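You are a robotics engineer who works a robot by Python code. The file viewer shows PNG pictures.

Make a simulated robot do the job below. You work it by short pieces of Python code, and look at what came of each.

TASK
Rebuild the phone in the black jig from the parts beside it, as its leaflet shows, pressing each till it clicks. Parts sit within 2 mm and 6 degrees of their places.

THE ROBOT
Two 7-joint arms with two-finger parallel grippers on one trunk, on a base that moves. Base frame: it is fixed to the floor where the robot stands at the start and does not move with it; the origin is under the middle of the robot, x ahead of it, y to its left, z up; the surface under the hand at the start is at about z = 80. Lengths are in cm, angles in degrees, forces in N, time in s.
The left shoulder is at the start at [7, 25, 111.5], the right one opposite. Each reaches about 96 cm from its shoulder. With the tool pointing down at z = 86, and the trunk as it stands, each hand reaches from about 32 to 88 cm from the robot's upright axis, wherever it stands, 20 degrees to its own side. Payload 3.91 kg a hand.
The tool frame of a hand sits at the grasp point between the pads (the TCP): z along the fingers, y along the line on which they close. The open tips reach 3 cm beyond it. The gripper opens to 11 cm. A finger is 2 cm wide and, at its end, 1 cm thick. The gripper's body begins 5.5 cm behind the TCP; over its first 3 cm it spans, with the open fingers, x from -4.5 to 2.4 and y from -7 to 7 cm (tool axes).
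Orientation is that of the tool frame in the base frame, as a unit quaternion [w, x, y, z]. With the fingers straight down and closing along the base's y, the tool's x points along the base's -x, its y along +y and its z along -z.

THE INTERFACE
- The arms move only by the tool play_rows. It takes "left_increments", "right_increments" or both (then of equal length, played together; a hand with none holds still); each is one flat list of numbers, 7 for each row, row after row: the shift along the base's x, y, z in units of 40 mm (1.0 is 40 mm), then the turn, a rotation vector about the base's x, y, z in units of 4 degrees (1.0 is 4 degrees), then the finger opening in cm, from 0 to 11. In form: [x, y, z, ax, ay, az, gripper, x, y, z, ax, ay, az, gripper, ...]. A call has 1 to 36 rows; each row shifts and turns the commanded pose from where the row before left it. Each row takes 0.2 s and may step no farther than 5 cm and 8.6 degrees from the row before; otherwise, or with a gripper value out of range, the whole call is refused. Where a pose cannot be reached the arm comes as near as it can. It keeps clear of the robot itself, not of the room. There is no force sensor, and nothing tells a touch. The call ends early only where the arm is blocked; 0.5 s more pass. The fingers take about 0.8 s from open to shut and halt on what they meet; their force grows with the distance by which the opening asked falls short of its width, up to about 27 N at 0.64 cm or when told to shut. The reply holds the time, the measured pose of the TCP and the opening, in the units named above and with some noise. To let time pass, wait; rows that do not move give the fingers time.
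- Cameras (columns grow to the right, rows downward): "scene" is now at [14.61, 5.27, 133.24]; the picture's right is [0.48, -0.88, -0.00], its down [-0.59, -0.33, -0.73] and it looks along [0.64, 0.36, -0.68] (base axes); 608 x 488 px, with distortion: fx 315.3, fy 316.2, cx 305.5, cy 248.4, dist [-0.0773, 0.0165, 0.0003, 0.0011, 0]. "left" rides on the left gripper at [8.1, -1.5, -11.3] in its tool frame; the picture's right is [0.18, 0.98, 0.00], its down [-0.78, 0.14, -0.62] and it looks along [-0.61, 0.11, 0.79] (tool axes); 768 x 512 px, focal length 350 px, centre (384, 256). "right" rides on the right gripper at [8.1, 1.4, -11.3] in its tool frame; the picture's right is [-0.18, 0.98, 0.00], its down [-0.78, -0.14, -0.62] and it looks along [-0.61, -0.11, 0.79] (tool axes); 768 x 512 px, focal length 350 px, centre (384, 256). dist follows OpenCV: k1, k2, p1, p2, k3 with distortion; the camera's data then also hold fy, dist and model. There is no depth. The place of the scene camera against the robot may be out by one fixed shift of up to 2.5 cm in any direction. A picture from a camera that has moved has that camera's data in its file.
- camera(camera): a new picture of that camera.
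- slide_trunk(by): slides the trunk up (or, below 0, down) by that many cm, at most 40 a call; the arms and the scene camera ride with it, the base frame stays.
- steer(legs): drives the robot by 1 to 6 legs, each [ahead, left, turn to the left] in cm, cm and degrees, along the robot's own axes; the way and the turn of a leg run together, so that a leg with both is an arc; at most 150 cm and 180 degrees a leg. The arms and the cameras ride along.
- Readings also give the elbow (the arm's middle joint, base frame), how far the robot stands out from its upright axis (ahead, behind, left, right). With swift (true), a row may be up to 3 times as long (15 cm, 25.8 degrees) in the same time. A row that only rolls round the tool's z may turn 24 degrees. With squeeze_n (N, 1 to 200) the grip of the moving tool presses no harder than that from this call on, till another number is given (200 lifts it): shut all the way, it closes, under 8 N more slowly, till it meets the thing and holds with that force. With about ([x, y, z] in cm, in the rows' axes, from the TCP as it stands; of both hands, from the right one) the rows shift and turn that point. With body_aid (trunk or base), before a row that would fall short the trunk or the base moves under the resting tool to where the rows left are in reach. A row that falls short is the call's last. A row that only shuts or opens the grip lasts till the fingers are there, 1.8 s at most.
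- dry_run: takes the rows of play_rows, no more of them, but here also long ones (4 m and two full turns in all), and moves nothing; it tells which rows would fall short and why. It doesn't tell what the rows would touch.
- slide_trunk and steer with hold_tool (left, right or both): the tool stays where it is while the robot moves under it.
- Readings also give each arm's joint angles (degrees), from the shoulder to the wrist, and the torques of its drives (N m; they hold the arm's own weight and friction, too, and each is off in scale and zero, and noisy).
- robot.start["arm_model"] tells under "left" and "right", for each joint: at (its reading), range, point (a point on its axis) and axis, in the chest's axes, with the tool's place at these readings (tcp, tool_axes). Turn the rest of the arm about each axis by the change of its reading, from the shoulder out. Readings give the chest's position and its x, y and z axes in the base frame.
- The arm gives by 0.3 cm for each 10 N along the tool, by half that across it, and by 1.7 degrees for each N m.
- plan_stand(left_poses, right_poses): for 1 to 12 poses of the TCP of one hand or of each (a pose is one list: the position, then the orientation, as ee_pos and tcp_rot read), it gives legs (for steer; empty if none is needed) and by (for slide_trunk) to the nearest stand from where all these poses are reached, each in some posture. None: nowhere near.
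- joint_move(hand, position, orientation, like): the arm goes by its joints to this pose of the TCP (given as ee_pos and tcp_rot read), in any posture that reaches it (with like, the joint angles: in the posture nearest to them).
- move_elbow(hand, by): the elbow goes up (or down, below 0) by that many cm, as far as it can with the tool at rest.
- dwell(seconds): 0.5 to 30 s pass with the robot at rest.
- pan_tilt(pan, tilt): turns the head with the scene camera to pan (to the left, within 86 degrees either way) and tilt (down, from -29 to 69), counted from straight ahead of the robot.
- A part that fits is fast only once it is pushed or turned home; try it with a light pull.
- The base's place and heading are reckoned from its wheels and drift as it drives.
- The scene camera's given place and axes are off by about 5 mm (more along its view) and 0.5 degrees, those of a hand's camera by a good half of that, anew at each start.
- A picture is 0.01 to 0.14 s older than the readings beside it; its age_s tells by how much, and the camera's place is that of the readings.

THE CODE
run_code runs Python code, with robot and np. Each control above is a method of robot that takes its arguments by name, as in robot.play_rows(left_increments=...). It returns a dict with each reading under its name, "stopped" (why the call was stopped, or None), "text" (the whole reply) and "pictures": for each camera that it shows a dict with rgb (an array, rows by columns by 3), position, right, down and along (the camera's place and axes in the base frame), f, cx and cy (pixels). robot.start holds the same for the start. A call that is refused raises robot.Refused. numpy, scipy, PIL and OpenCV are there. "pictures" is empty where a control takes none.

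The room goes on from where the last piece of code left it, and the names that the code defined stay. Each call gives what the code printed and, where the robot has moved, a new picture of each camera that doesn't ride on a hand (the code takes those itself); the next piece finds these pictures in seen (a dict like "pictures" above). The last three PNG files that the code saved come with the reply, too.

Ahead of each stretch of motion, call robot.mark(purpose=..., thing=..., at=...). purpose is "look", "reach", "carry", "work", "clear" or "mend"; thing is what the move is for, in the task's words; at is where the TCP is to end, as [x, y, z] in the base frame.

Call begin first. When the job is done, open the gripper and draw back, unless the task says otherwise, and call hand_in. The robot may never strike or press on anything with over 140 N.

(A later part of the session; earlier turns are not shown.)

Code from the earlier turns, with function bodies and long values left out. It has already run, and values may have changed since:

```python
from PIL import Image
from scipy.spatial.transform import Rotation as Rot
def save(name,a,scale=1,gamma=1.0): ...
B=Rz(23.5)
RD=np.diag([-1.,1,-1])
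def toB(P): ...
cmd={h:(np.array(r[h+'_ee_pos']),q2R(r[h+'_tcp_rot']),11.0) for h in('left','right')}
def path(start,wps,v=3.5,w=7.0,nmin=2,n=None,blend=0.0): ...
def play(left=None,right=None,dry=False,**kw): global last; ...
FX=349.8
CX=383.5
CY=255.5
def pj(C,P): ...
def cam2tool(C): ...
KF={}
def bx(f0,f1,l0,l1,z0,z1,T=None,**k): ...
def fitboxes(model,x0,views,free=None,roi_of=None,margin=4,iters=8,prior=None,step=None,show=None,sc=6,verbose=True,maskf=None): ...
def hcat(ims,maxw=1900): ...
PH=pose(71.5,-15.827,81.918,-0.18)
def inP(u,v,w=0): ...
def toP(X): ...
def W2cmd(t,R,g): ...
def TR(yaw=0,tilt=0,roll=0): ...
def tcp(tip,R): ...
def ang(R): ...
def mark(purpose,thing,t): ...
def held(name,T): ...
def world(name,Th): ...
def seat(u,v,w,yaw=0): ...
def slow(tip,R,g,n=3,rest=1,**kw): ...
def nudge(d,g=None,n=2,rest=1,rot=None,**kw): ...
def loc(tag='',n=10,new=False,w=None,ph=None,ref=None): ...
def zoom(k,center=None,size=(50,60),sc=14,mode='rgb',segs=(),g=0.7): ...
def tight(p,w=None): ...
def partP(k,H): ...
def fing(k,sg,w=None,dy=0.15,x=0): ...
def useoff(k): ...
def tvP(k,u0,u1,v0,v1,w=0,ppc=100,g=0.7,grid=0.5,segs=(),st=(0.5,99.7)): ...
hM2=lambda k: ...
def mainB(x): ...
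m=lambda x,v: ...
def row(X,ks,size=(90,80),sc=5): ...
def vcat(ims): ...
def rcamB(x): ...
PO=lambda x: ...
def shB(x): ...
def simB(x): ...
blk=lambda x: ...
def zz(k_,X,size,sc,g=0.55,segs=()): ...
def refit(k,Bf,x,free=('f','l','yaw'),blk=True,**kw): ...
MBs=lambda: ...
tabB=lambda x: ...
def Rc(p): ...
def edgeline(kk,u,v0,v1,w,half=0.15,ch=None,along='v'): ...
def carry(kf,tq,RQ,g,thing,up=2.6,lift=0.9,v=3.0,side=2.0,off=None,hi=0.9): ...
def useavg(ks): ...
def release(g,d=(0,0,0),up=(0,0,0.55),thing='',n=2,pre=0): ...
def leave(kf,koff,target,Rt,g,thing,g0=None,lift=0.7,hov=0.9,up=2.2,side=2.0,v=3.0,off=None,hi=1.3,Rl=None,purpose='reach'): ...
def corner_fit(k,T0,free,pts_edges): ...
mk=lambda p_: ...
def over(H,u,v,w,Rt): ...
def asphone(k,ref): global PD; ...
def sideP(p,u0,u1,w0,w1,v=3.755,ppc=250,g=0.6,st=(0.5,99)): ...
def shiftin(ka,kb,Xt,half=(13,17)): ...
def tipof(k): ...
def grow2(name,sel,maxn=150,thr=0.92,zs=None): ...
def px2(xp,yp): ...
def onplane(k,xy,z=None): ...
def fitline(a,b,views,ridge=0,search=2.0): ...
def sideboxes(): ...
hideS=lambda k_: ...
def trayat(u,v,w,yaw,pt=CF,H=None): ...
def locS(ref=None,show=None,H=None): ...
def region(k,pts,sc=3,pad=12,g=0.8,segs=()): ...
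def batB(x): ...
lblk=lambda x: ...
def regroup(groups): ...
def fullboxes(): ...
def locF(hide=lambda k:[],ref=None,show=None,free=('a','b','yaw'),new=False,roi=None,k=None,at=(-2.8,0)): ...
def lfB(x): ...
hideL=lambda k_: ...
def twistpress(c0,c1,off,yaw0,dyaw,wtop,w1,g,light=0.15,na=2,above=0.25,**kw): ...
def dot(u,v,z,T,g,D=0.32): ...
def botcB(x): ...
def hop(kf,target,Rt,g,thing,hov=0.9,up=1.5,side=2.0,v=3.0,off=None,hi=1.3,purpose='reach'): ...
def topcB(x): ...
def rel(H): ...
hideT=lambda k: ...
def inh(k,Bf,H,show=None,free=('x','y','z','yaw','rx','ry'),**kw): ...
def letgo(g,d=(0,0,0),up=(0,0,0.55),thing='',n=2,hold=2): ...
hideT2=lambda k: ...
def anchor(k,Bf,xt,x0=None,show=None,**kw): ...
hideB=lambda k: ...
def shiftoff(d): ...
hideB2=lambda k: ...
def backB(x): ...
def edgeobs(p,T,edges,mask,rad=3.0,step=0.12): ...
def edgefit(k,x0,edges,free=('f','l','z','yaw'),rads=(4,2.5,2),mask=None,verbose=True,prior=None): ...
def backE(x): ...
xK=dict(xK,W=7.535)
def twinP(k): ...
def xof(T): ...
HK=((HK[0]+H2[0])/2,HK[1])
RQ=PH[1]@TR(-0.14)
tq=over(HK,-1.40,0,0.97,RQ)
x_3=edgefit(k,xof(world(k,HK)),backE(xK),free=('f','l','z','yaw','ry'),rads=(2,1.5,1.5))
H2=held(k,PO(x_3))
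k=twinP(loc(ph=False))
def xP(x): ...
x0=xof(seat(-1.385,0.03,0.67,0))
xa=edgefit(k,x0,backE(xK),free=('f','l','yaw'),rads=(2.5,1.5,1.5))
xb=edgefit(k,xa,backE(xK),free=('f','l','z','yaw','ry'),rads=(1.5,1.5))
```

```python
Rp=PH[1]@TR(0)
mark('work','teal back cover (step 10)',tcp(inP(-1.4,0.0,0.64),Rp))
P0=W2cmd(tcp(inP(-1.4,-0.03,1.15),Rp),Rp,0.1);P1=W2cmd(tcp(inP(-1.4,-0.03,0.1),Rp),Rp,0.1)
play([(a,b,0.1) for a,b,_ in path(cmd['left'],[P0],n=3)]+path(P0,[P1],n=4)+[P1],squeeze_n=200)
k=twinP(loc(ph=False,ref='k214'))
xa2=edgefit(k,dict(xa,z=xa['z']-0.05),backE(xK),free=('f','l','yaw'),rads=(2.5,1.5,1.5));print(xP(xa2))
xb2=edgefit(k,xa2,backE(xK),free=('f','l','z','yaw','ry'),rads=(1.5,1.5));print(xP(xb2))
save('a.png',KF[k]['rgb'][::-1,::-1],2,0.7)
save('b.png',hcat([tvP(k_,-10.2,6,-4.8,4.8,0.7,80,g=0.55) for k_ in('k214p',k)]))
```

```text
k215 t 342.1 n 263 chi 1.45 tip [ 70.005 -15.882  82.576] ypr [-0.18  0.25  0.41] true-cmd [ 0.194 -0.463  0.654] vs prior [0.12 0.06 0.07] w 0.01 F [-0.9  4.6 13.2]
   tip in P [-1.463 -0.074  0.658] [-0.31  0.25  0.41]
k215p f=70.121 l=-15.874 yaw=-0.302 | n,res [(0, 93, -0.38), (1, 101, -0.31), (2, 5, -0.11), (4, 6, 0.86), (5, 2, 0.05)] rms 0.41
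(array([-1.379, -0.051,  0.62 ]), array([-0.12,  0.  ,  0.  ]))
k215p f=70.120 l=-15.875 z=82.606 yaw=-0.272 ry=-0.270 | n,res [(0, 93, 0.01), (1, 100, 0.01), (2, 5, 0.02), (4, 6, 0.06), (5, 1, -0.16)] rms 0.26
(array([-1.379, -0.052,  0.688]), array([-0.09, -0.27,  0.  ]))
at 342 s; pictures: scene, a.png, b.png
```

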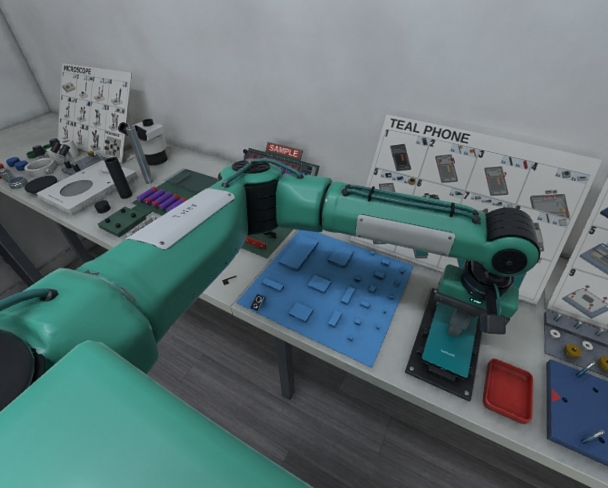

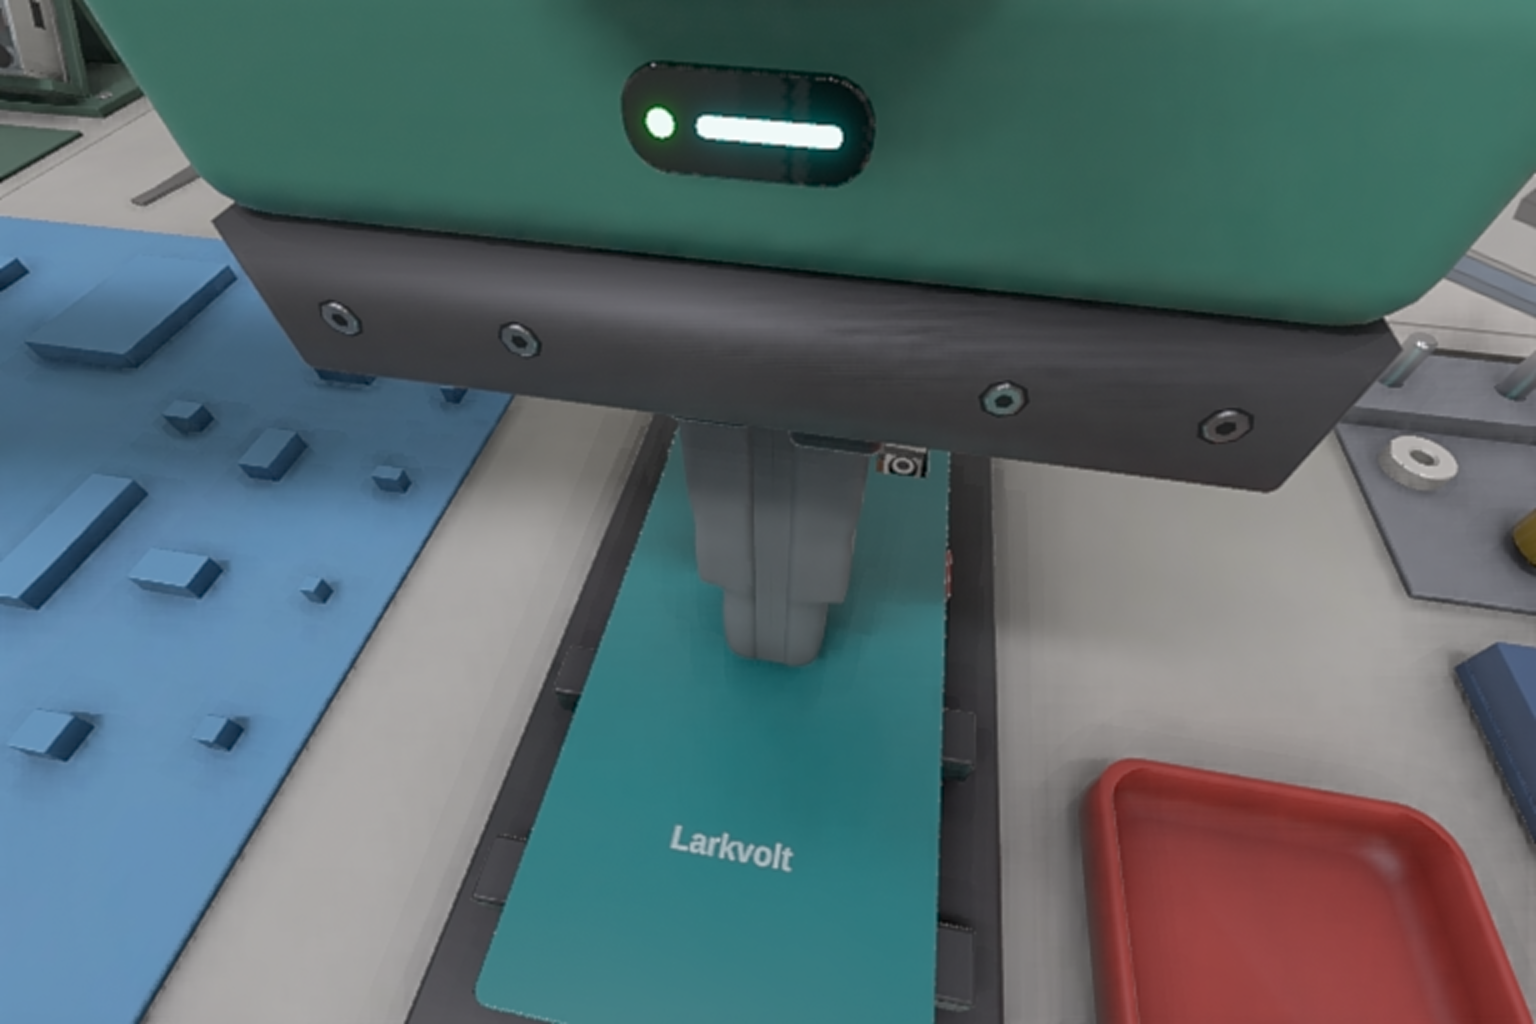

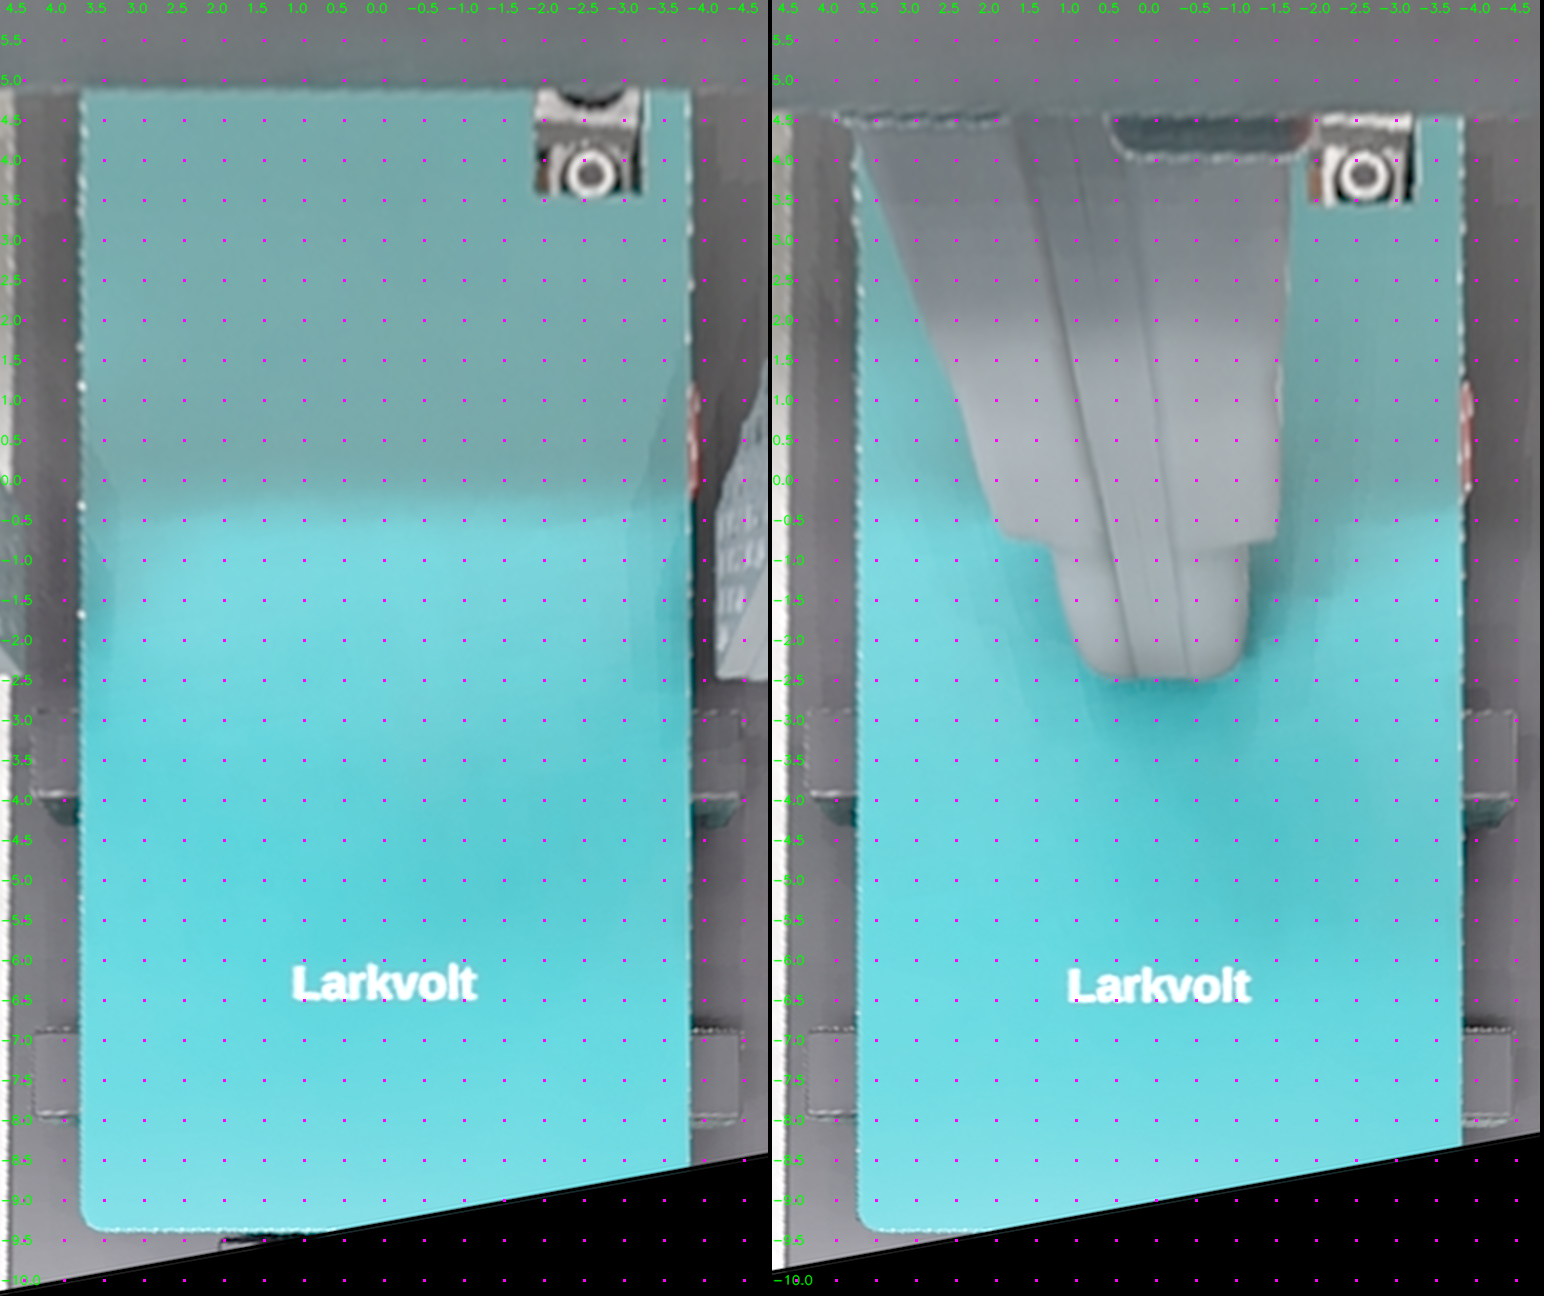

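```python
useoff('k214');t0=KF['k215']['tip'];R0=KF['k214']['R']
mark('clear','teal back cover (step 10)',tcp(t0+[0.0,0.0,0.9],R0))
slow(t0+[0.0,0.0,0.9],R0,1.2,n=2,rest=0,squeeze_n=200)
k=twinP(loc(ph=False,ref='k214'))
xa3=edgefit(k,xa2,backE(xK),free=('f','l','yaw'),rads=(2.5,1.5,1.5));print(xP(xa3))
xb3=edgefit(k,xa3,backE(xK),free=('f','l','z','yaw','ry'),rads=(1.5,1.5));print(xP(xb3))
save('b.png',hcat([vcat([tvP(k_,2.8,5.2,-4.2,-1.2,0.7,160,g=0.55),tvP(k_,-7.2,-5.4,-1.5,1.5,0.7,160,g=0.8)]) for k_ in('k214p','k215p',k)]))
pts=[[57.5,21.5,80.4],[57.5,17.5,80.4],[62.5,21.5,81.3],[62.5,17.5,81.3]]
save('a.png',hcat([region(k_,pts,5) for k_ in('k197','k198','k121','k123')]))
```

```text
k216 t 343.0 n 254 chi 1.45 tip [ 69.981 -15.92   83.523] ypr [-0.26  0.28  0.27] true-cmd [ 0.231 -0.449  0.143] vs prior [ 0.01  0.07 -0.  ] w 1.21 F [-0.3  0.5  1. ]
   tip in P [-1.486 -0.112  1.605] [-0.39  0.28  0.27]
k216p f=70.114 l=-15.885 yaw=-0.388 | n,res [(0, 76, -0.43), (1, 108, -0.24), (2, 4, 0.0)] rms 0.36
(array([-1.385, -0.062,  0.62 ]), array([-0.21,  0.  ,  0.  ]))
k216p f=70.121 l=-15.881 z=82.617 yaw=-0.279 ry=-0.283 | n,res [(0, 76, 0.01), (1, 107, -0.0), (2, 4, 0.01)] rms 0.17
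(array([-1.379, -0.058,  0.699]), array([-0.1 , -0.28, -0.  ]))
at 343 s; pictures: scene, b.png, a.png
```

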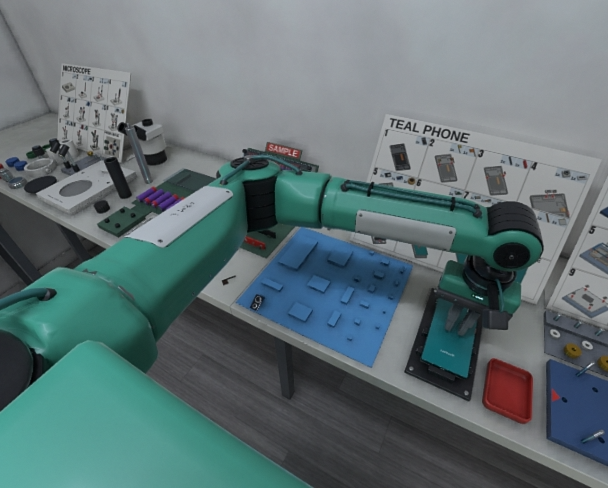

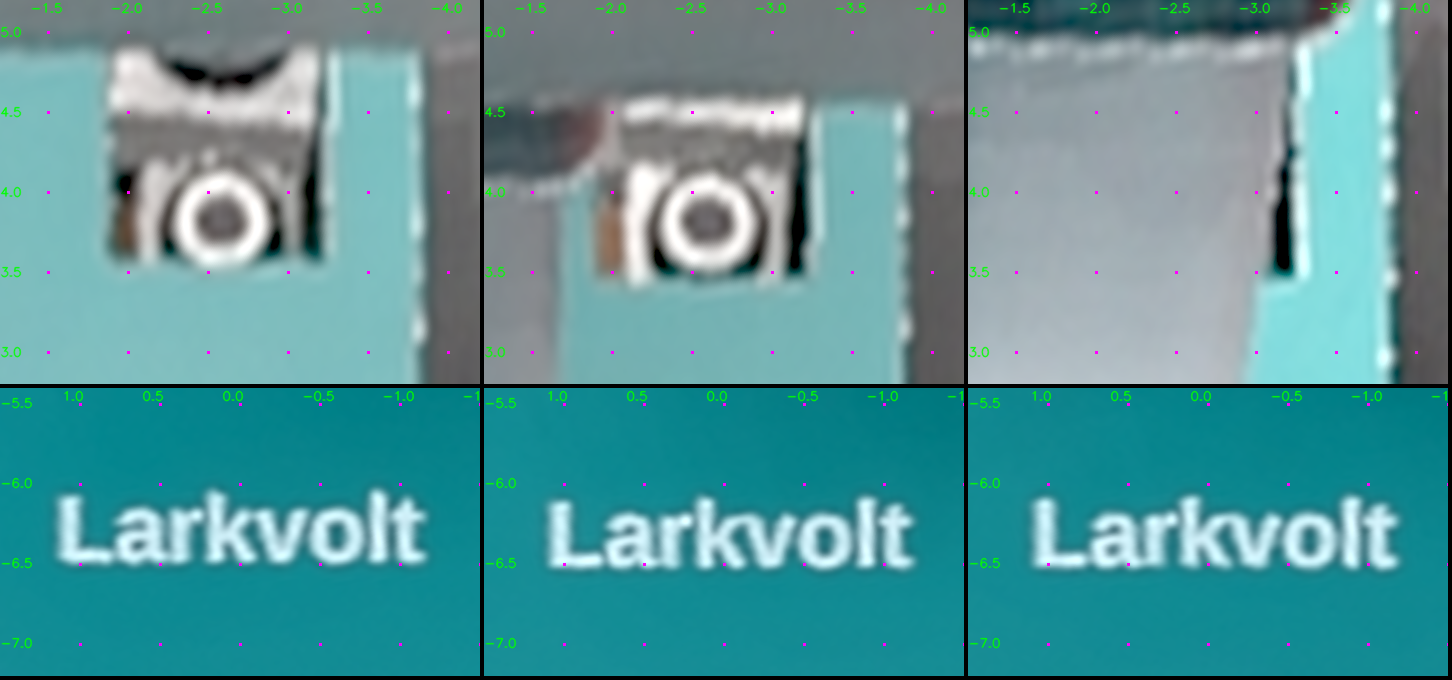

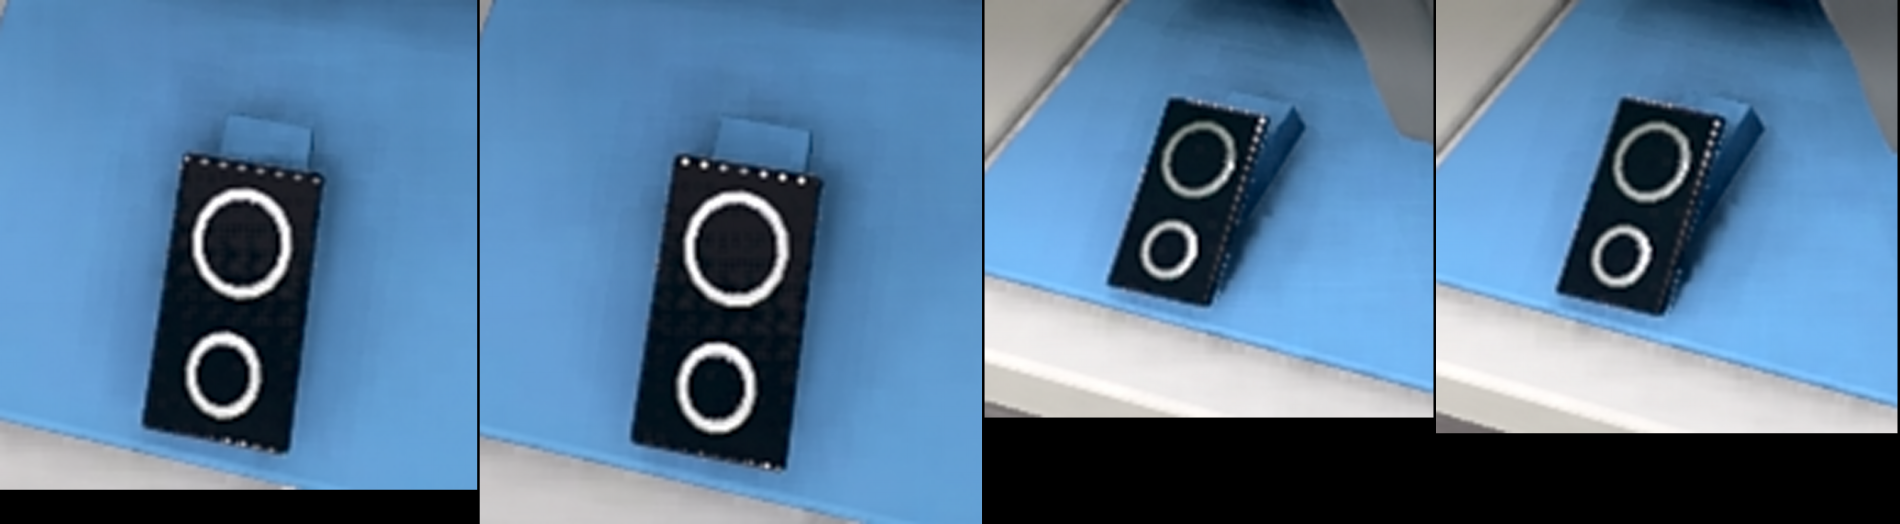

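```python
xKseat=dict(xb3);print(xP(xb3))
def pix(k,pts,sc=5,pad=12):
    uv=pj(KF[k]['C'],np.array(pts,float));lo=np.maximum(uv.min(0)-pad,0).astype(int);hi=np.minimum(uv.max(0)+pad,[768,512]).astype(int);return lo,hi
def back(k,x,y,sc=5):
    lo,hi=pix(k,pts);return np.array([hi[0]-(x+.5)/sc+.5-1,hi[1]-(y+.5)/sc+.5-1])
def ray(k,uv):
    C=KF[k]['C'];d=C[0].T@np.array([(uv[0]-CX)/FX,(uv[1]-CY)/FX,1]);return C[1],d/np.linalg.norm(d)
def tri(obs):
    A=np.zeros((3,3));b=np.zeros(3)
    for k,uv in obs:
        c,d=ray(k,uv);M_=np.eye(3)-np.outer(d,d);A+=M_;b+=M_@c
    return np.linalg.solve(A,b)
x2=984;x1=480
for nm,a,b in [('FL',(675,155),(1171,99)),('FR',(822,178),(1268,116)),('NL',(632,442),(1108,286)),('NR',(785,468),(1210,305)),('big',(737,249),(1199,159)),('small',(716,387),(1169,250)),('blkFR',(812,130),(1296,104))]:
    print(nm,tri([('k198',back('k198',a[0]-x1,a[1])),('k121',back('k121',b[0]-x2,b[1]))]).round(2))
```

```text
(array([-1.379, -0.058,  0.699]), array([-0.1 , -0.28, -0.  ]))
FL [61.18 21.42 82.37]
FR [61.2  20.33 82.41]
NL [59.45 21.34 81.56]
NR [59.49 20.24 81.58]
big [60.67 20.83 82.22]
small [59.85 20.81 81.81]
blkFR [61.68 20.56 81.95]
at 343 s; pictures: none, as the robot has not moved
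```

```python
ws=[region(k_,pts,5).shape for k_ in('k197','k198','k121','k123')];im=Image.open('a.png');print(ws,im.size)
s_=im.size[0]/1900;x1=ws[0][1]+4;x2=x1+ws[1][1]+4
Q={}
for nm,a,b in [('FL',(675,155),(1171,99)),('FR',(822,178),(1268,116)),('NL',(632,442),(1108,286)),('NR',(785,468),(1210,305)),('big',(737,249),(1199,159)),('small',(716,387),(1169,250)),('blkFR',(812,130),(1296,104))]:
    Q[nm]=tri([('k198',back('k198',a[0]*s_-x1,a[1]*s_)),('k121',back('k121',b[0]*s_-x2,b[1]*s_))]);print(nm,Q[nm].round(2))
```

```text
[(780, 760, 3), (835, 800, 3), (665, 715, 3), (690, 735, 3)] (1900, 524)
FL [58.91 22.   86.08]
FR [58.95 21.24 86.05]
NL [57.76 22.11 85.13]
NR [57.8  21.29 85.12]
big [58.59 21.63 85.83]
small [58.04 21.68 85.37]
blkFR [59.21 21.43 85.85]
at 343 s; pictures: none, as the robot has not moved
```

```python
s_=(sum(w[1] for w in ws)+16)/1900
for nm,a,b in [('FL',(675,155),(1171,99)),('FR',(822,178),(1268,116)),('NL',(632,442),(1108,286)),('NR',(785,468),(1210,305)),('big',(737,249),(1199,159)),('small',(716,387),(1169,250)),('blkFR',(812,130),(1296,104))]:
    Q[nm]=tri([('k198',back('k198',a[0]*s_-x1,a[1]*s_)),('k121',back('k121',b[0]*s_-x2,b[1]*s_))]);print(nm,Q[nm].round(2))
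def lensB(x):
    def f(T):
        L=x['L']/2;W=x['W']/2;H=x['H'];o=[bx(-L,L,-W,W,0,H,T,g=0)];h=x['hr']
        for u_,D,d_ in((x['ub'],x['Db'],x['db']),(x['us'],x['Ds'],x['ds'])):
            o+=[bx(u_-D/2,u_+D/2,-D/2,D/2,H-0.01,H+h,T,g=1,n=24),bx(u_-d_/2,u_+d_/2,-d_/2,d_/2,H,H+h+0.004,T,g=2,n=24)]
        return o
    return f
c_=(Q['FL']+Q['FR']+Q['NL']+Q['NR'])/4;ex=(Q['FL']+Q['FR']-Q['NL']-Q['NR'])/2;L_=np.linalg.norm(ex);ex/=L_
xL=dict(f=c_[0]+0.05,l=c_[1],z=c_[2]-0.1,yaw=np.degrees(np.arctan2(ex[1],ex[0])),rx=0,ry=-np.degrees(np.arcsin(ex[2])),L=L_,W=np.linalg.norm(Q['FL']+Q['NL']-Q['FR']-Q['NR'])/2,H=0.12,hr=0.01,ub=(Q['big']-c_)@ex,us=(Q['small']-c_)@ex,Db=1.22,db=0.98,Ds=0.9,ds=0.66,bf=Q['blkFR'][0],bl=Q['blkFR'][1],bL=2.1,bW=1.05)
print({a:round(float(b),2) for a,b in xL.items()})
lensM=lambda x,v=None:lensB(x)(PO(x))+[bx(x['bf']-x['bL'],x['bf'],x['bl'],x['bl']+x['bW'],80.39,81.09,g=5)]
xL=fitboxes(lensM,xL,['k197','k198','k121','k122','k123','k187'],free=['f','l','z','yaw','rx','ry','L','W','H','ub','us','Db','db','Ds','ds','bf','bl','bW'],maskf=tight,margin=3,iters=10,show='a.png',sc=4)
```

```text
FL [61.01 20.5  81.75]
FR [61.05 18.76 81.82]
NL [58.26 20.41 80.49]
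NR [58.35 18.69 80.52]
big [60.2  19.59 81.52]
small [58.91 19.57 80.88]
blkFR [61.81 19.01 81.05]
{'f': 59.72, 'l': 19.59, 'z': 81.04, 'yaw': 1.75, 'rx': 0.0, 'ry': -25.06, 'L': 3.01, 'W': 1.73, 'H': 0.12, 'hr': 0.01, 'ub': 0.64, 'us': -0.8, 'Db': 1.22, 'db': 0.98, 'Ds': 0.9, 'ds': 0.66, 'bf': 61.81, 'bl': 19.01, 'bL': 2.1, 'bW': 1.05}
rms {'k197': 15.6, 'k198': 12.2, 'k121': 13.7, 'k122': 27.1, 'k123': 23.6, 'k187': 16.1} f=59.709(0.001) l=19.582(0.000) z=81.081(0.001) yaw=1.609(0.020) rx=-1.866(0.058) ry=-24.694(0.048) L=3.001(0.002) W=1.731(0.001) H=0.160(0.002) ub=0.632(0.001) us=-0.803(0.001) Db=1.200(0.001) db=0.968(0.001) Ds=0.883(0.001) ds=0.648(0.001) bf=61.867(0.003) bl=19.022(0.001) bW=0.974(0.004)
at 343 s; pictures: a.png
```

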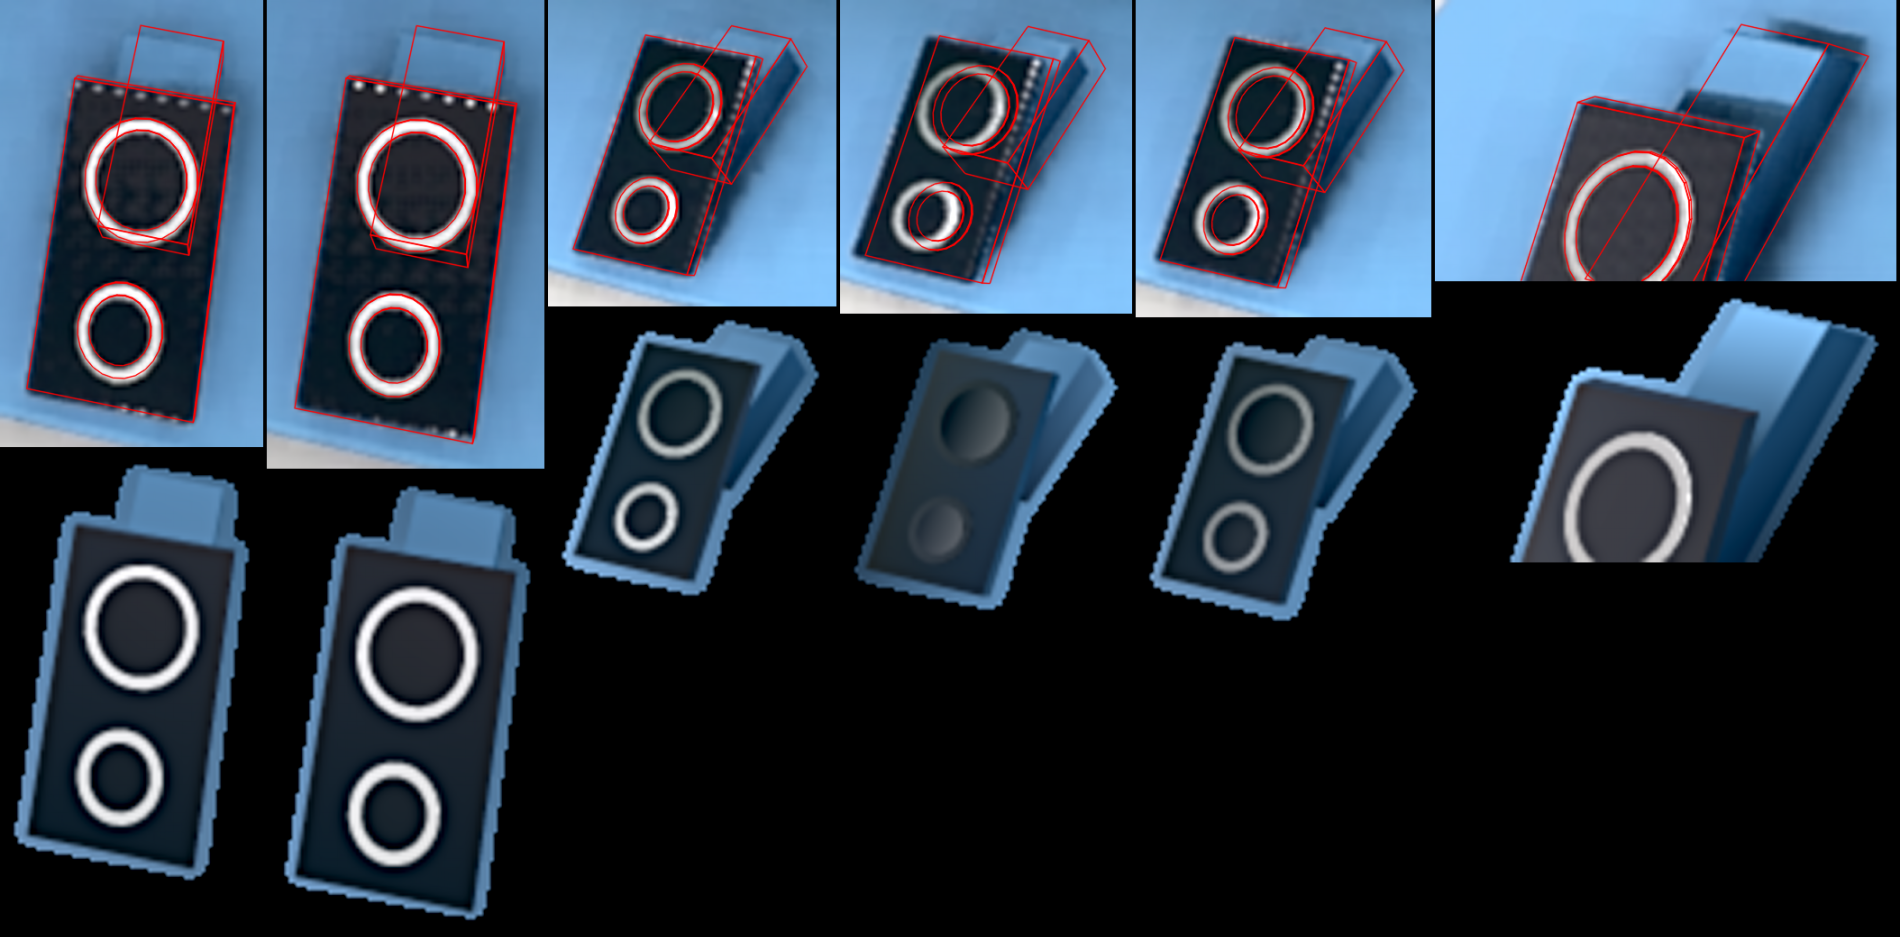

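```python
xL=fitboxes(lensM,dict(xL,rx=0,H=0.12,z=xL['z']+0.03),['k197','k198','k121','k187','k188','k186'],free=['f','l','z','yaw','rx','ry','L','W','H','ub','us','Db','db','Ds','ds','bf','bl','bW'],maskf=tight,margin=3,iters=12,show='a.png',sc=4)
TL=PO(xL);print('near bottom edge',(TL[0]+TL[1]@[-xL['L']/2,0,0]).round(2))
for n in ['k14','k15','k16','k19','k20','k99','k100','k101','k121','k197','k198']:
    p=KF[n];t,R=cam2tool(p['C']);print(n,(t+R@[0,0,3.]).round(1),ang(R).round(1),(t-toB(p['cmd'][0])).round(2),Rot.from_matrix(R@(B.T@p['cmd'][1]).T).as_rotvec(degrees=True).round(2))
save('b.png',hcat([zoom('k121',center=TL[0],size=(70,80),sc=10),zoom('k187',center=TL[0]+[1,0,.3],size=(70,80),sc=10)]))
```

```text
rms {'k197': 15.7, 'k198': 12.6, 'k121': 14.4, 'k187': 17.3, 'k188': 17.2, 'k186': 17.4} f=59.702(0.001) l=19.585(0.000) z=81.105(0.001) yaw=1.673(0.020) rx=-1.784(0.046) ry=-24.307(0.041) L=3.013(0.002) W=1.717(0.001) H=0.121(0.001) ub=0.621(0.001) us=-0.811(0.001) Db=1.203(0.001) db=0.978(0.001) Ds=0.884(0.001) ds=0.648(0.001) bf=61.973(0.004) bl=19.016(0.001) bW=0.933(0.002)
near bottom edge [58.33 19.55 80.49]
k14 [63.8  3.8 82.8] [-0.4 29.5  0.2] [ 0.24 -0.44  0.31] [ 0.12  0.22 -0.02]
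k15 [64.   4.  81.7] [-0.3 30.1  0. ] [ 0.31 -0.36  0.18] [ 0.13  0.03 -0.03]
k16 [64.   3.9 82. ] [-0.3 30.3  0. ] [ 0.37 -0.42  0.35] [ 0.17 -0.29 -0.04]
k19 [63.8  3.9 81.7] [-6.5 30.   0.1] [ 0.22 -0.49  0.13] [-0.    0.15  0.36]
k20 [63.8  4.  81.7] [-6.8 29.8  0.2] [ 0.17 -0.43  0.13] [0.04 0.26 0.09]
k99 [81.7  0.8 81.9] [ 1.5 34.7 -0.4] [ 0.15 -0.44  0.35] [-0.06  0.12  0.16]
k100 [82.   0.7 81.1] [ 1.2 34.2 -0.6] [ 0.11 -0.47  0.24] [-0.16  0.19  0.03]
k101 [82.   0.7 81. ] [ 1.1 34.1 -0.5] [ 0.11 -0.46  0.24] [-0.1   0.31  0.  ]
k121 [60.9 10.  81.9] [4.  0.2 0. ] [ 0.1  -0.74  0.2 ] [ 0.03 -0.04 -0.07]
k197 [65.3 19.5 81.9] [ 0.  -0.5 -0.1] [ 0.33 -0.7   0.23] [-0.11  0.39  0.42]
k198 [65.2 19.4 80.9] [-0.1  0.1  0.1] [ 0.32 -0.81  0.15] [0.02 0.29 0.44]
at 343 s; pictures: a.png, b.png
```

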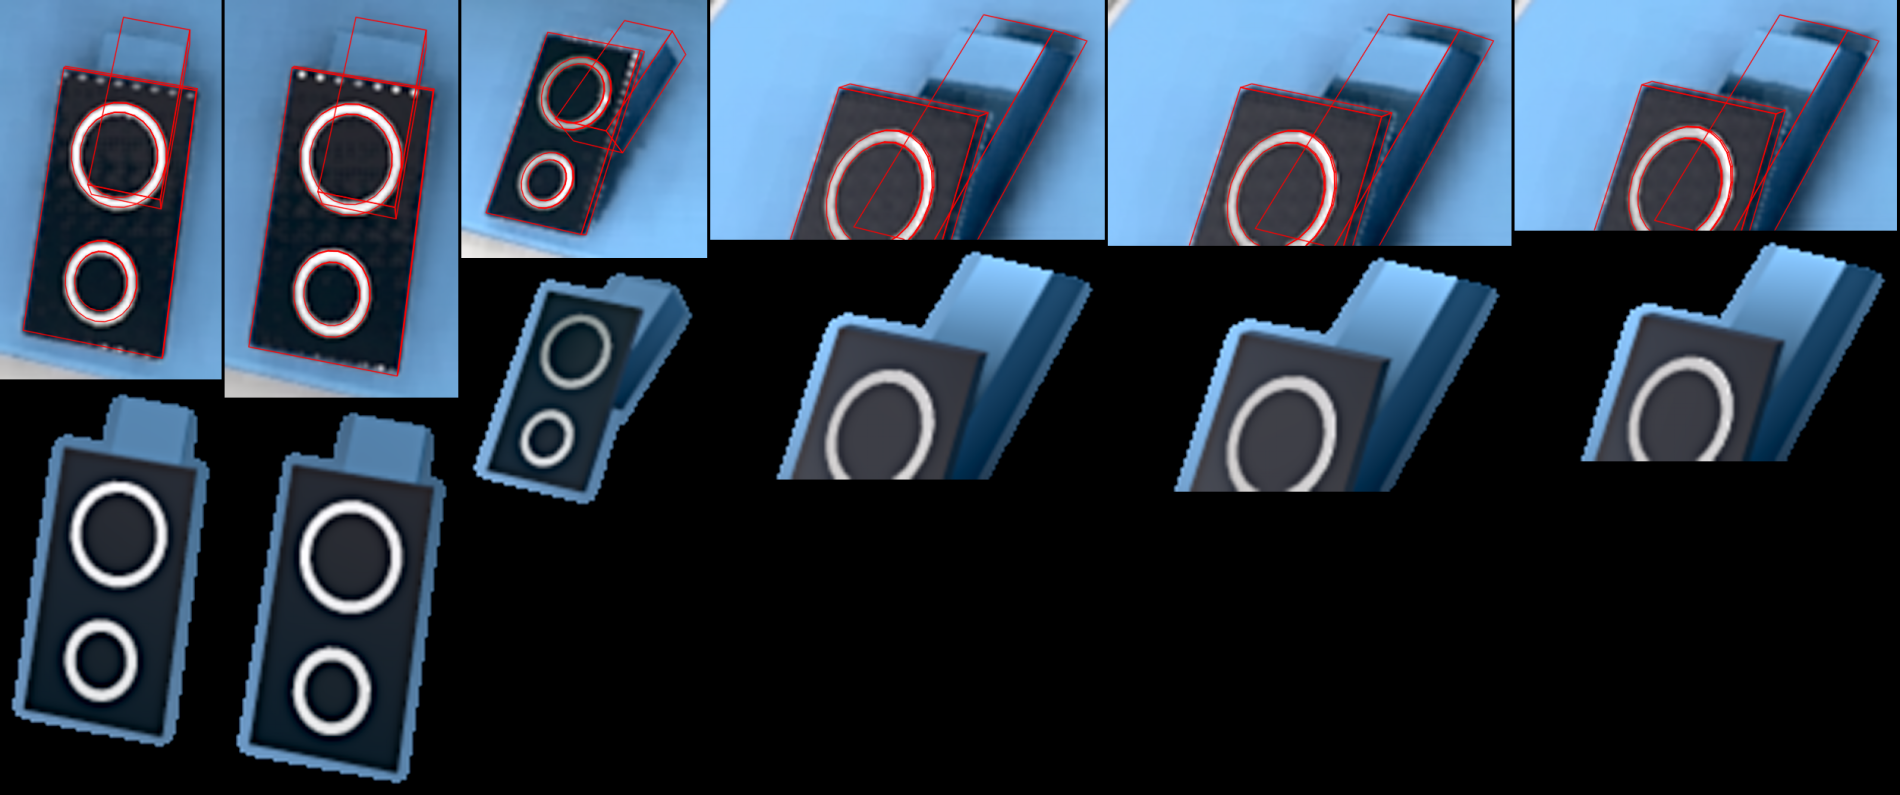

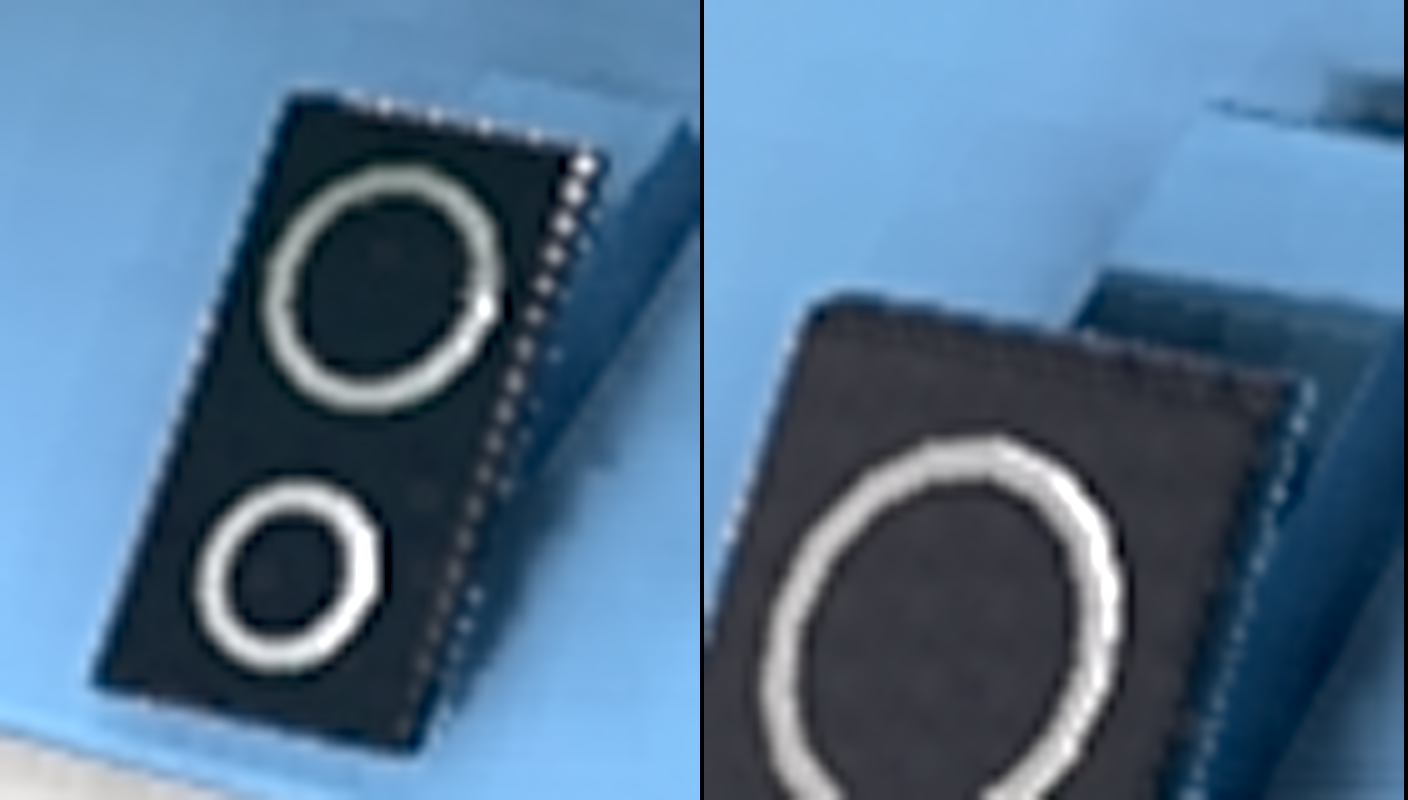

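```python
top_=TL[0]+TL[1]@[0,0,xL['H']];xL=dict(xL,rx=0,yaw=1.4,H=0.21,W=1.73,bf=61.8,bL=1.9,bW=1.05)
o_=top_-PO(xL)[1]@[0,0,0.21];xL.update(f=o_[0],l=o_[1],z=o_[2]);TL=PO(xL)
RL=TR(xL['yaw'],-xL['ry']);tL=TL[0]+TL[1]@[0.2,0,-0.09];print(tL,(tL+RL@[0.97,0,0]).round(2))
useavg(['k14','k15','k197','k198'])
r=play(path(cmd['left'],[W2cmd(tcp(tL+[0,0,1.2],RL),RL,2.6)],v=3),dry=True)
```

```text
[59.95820419 19.59505597 81.02398228] [59.07 19.57 80.62]
every row is in reach
at 343 s; pictures: scene
```

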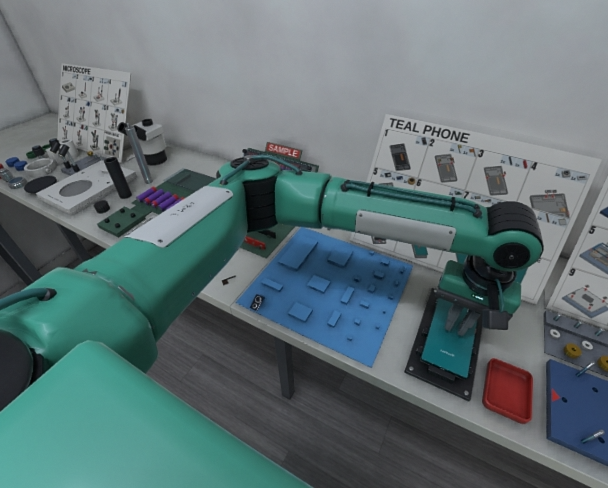

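```python
hop('k216',tL,RL,2.6,'lens cover (step 10)',off=['k14','k15','k197','k198'],hov=1.15,up=1.2)
k=loc()
save('a.png',KF[k]['rgb'][::-1,::-1],2,0.8)
lensF=lambda k,x0,free,**kw:fitboxes(lambda y,v:lensB(xL)(PO(y))+[bx(59.9,61.8,19.02,20.07,80.39,81.09,g=5)],x0,[k],free=list(free),roi_of=lambda y,v:lensB(xL)(PO(y)),maskf=tight,margin=3,iters=12,**kw)
x0={a:xL[a] for a in('f','l','z','yaw','rx','ry')}
xl1=lensF(k,x0,('f','l'));xl2=lensF(k,xl1,('f','l','z','yaw'),show='b.png')
print(rel(held(k,PO(xl1))),rel(held(k,PO(xl2))))
```

```text
k217 t 347.4 n 0 chi 0.00 tip [59.717 19.648 82.317] ypr [ 1.5  23.98 -0.32] true-cmd [ 0.074 -0.508  0.365] vs prior [ 0. -0.  0.] w 2.51 F 
rms {'k217': 9.3} f=59.641(0.002) l=19.877(0.002)
rms {'k217': 9.8} f=59.595(0.009) l=19.871(0.002) z=81.065(0.008) yaw=1.687(0.073)
(array([0.59 , 0.237, 4.152]), array([-0.1 , -0.33,  0.28])) (array([0.615, 0.232, 4.096]), array([ 0.16, -0.33,  0.4 ]))
at 347 s; pictures: scene, a.png, b.png
```

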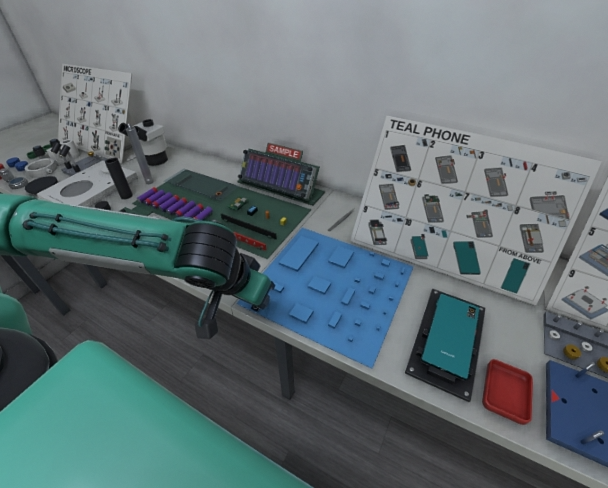

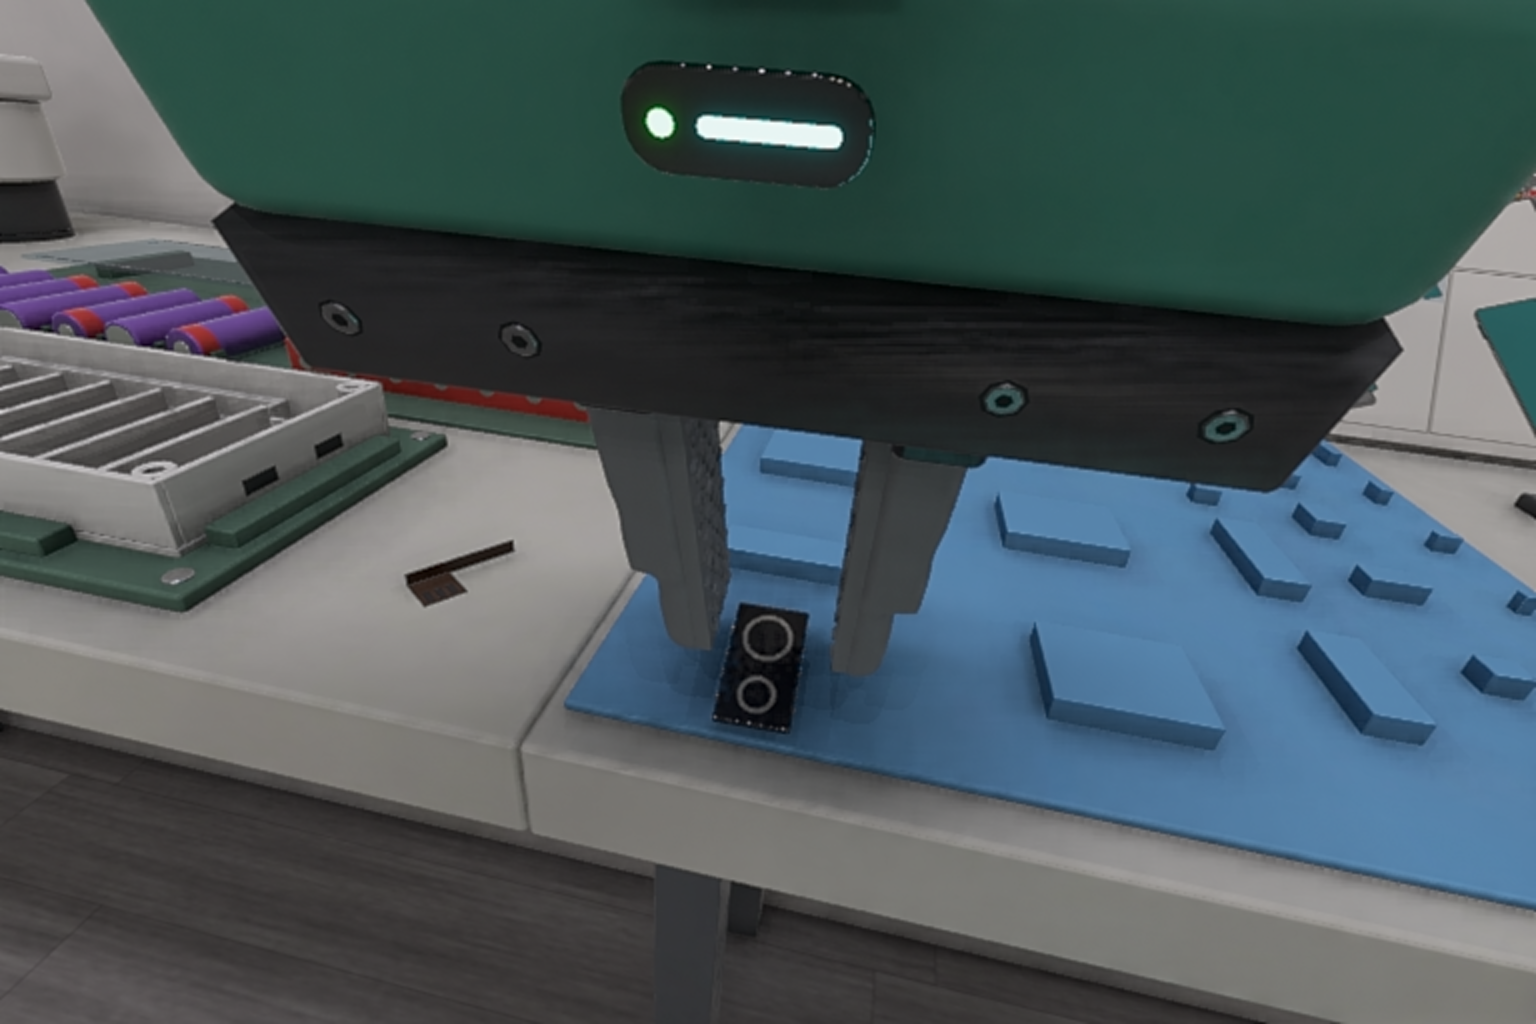

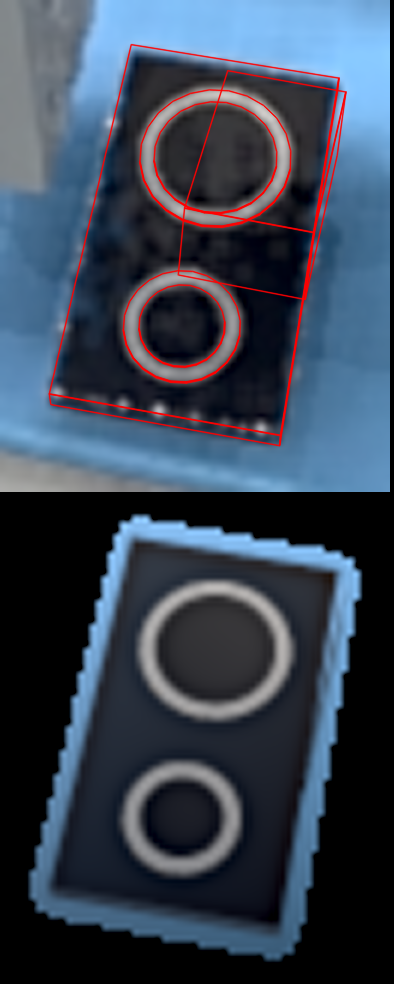

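```python
useoff('k217');p=KF['k217']
t1=p['tip']+p['R']@[0.40,0.235,1.19]
slow(t1,TR(1.5,24.3),2.45,n=3,rest=1)
k=loc()
x0=xof(world(k,(np.array([0.2,0,2.93]),RD.T)))
xl1=lensF(k,x0,('f','l'));xl2=lensF(k,xl1,('f','l','z','yaw'),show='b.png')
print(rel(held(k,PO(xl1))),rel(held(k,PO(xl2))))
save('a.png',zoom(k,size=(130,110),sc=7))
```

```text
k218 t 348.3 n 0 chi 0.00 tip [59.874 19.904 80.825] ypr [ 1.43 24.46 -0.1 ] true-cmd [ 0.111 -0.477  0.12 ] vs prior [ 0. -0.  0.] w 2.51 F 
rms {'k218': 10.2} f=59.792(0.002) l=19.975(0.001)
rms {'k218': 9.5} f=59.670(0.007) l=19.955(0.001) z=80.912(0.005) yaw=1.688(0.065)
(array([0.081, 0.073, 2.984]), array([ 0.,  0., -0.])) (array([0.149, 0.056, 2.837]), array([ 0.23, -0.  ,  0.11]))
at 348 s; pictures: scene, b.png, a.png
```

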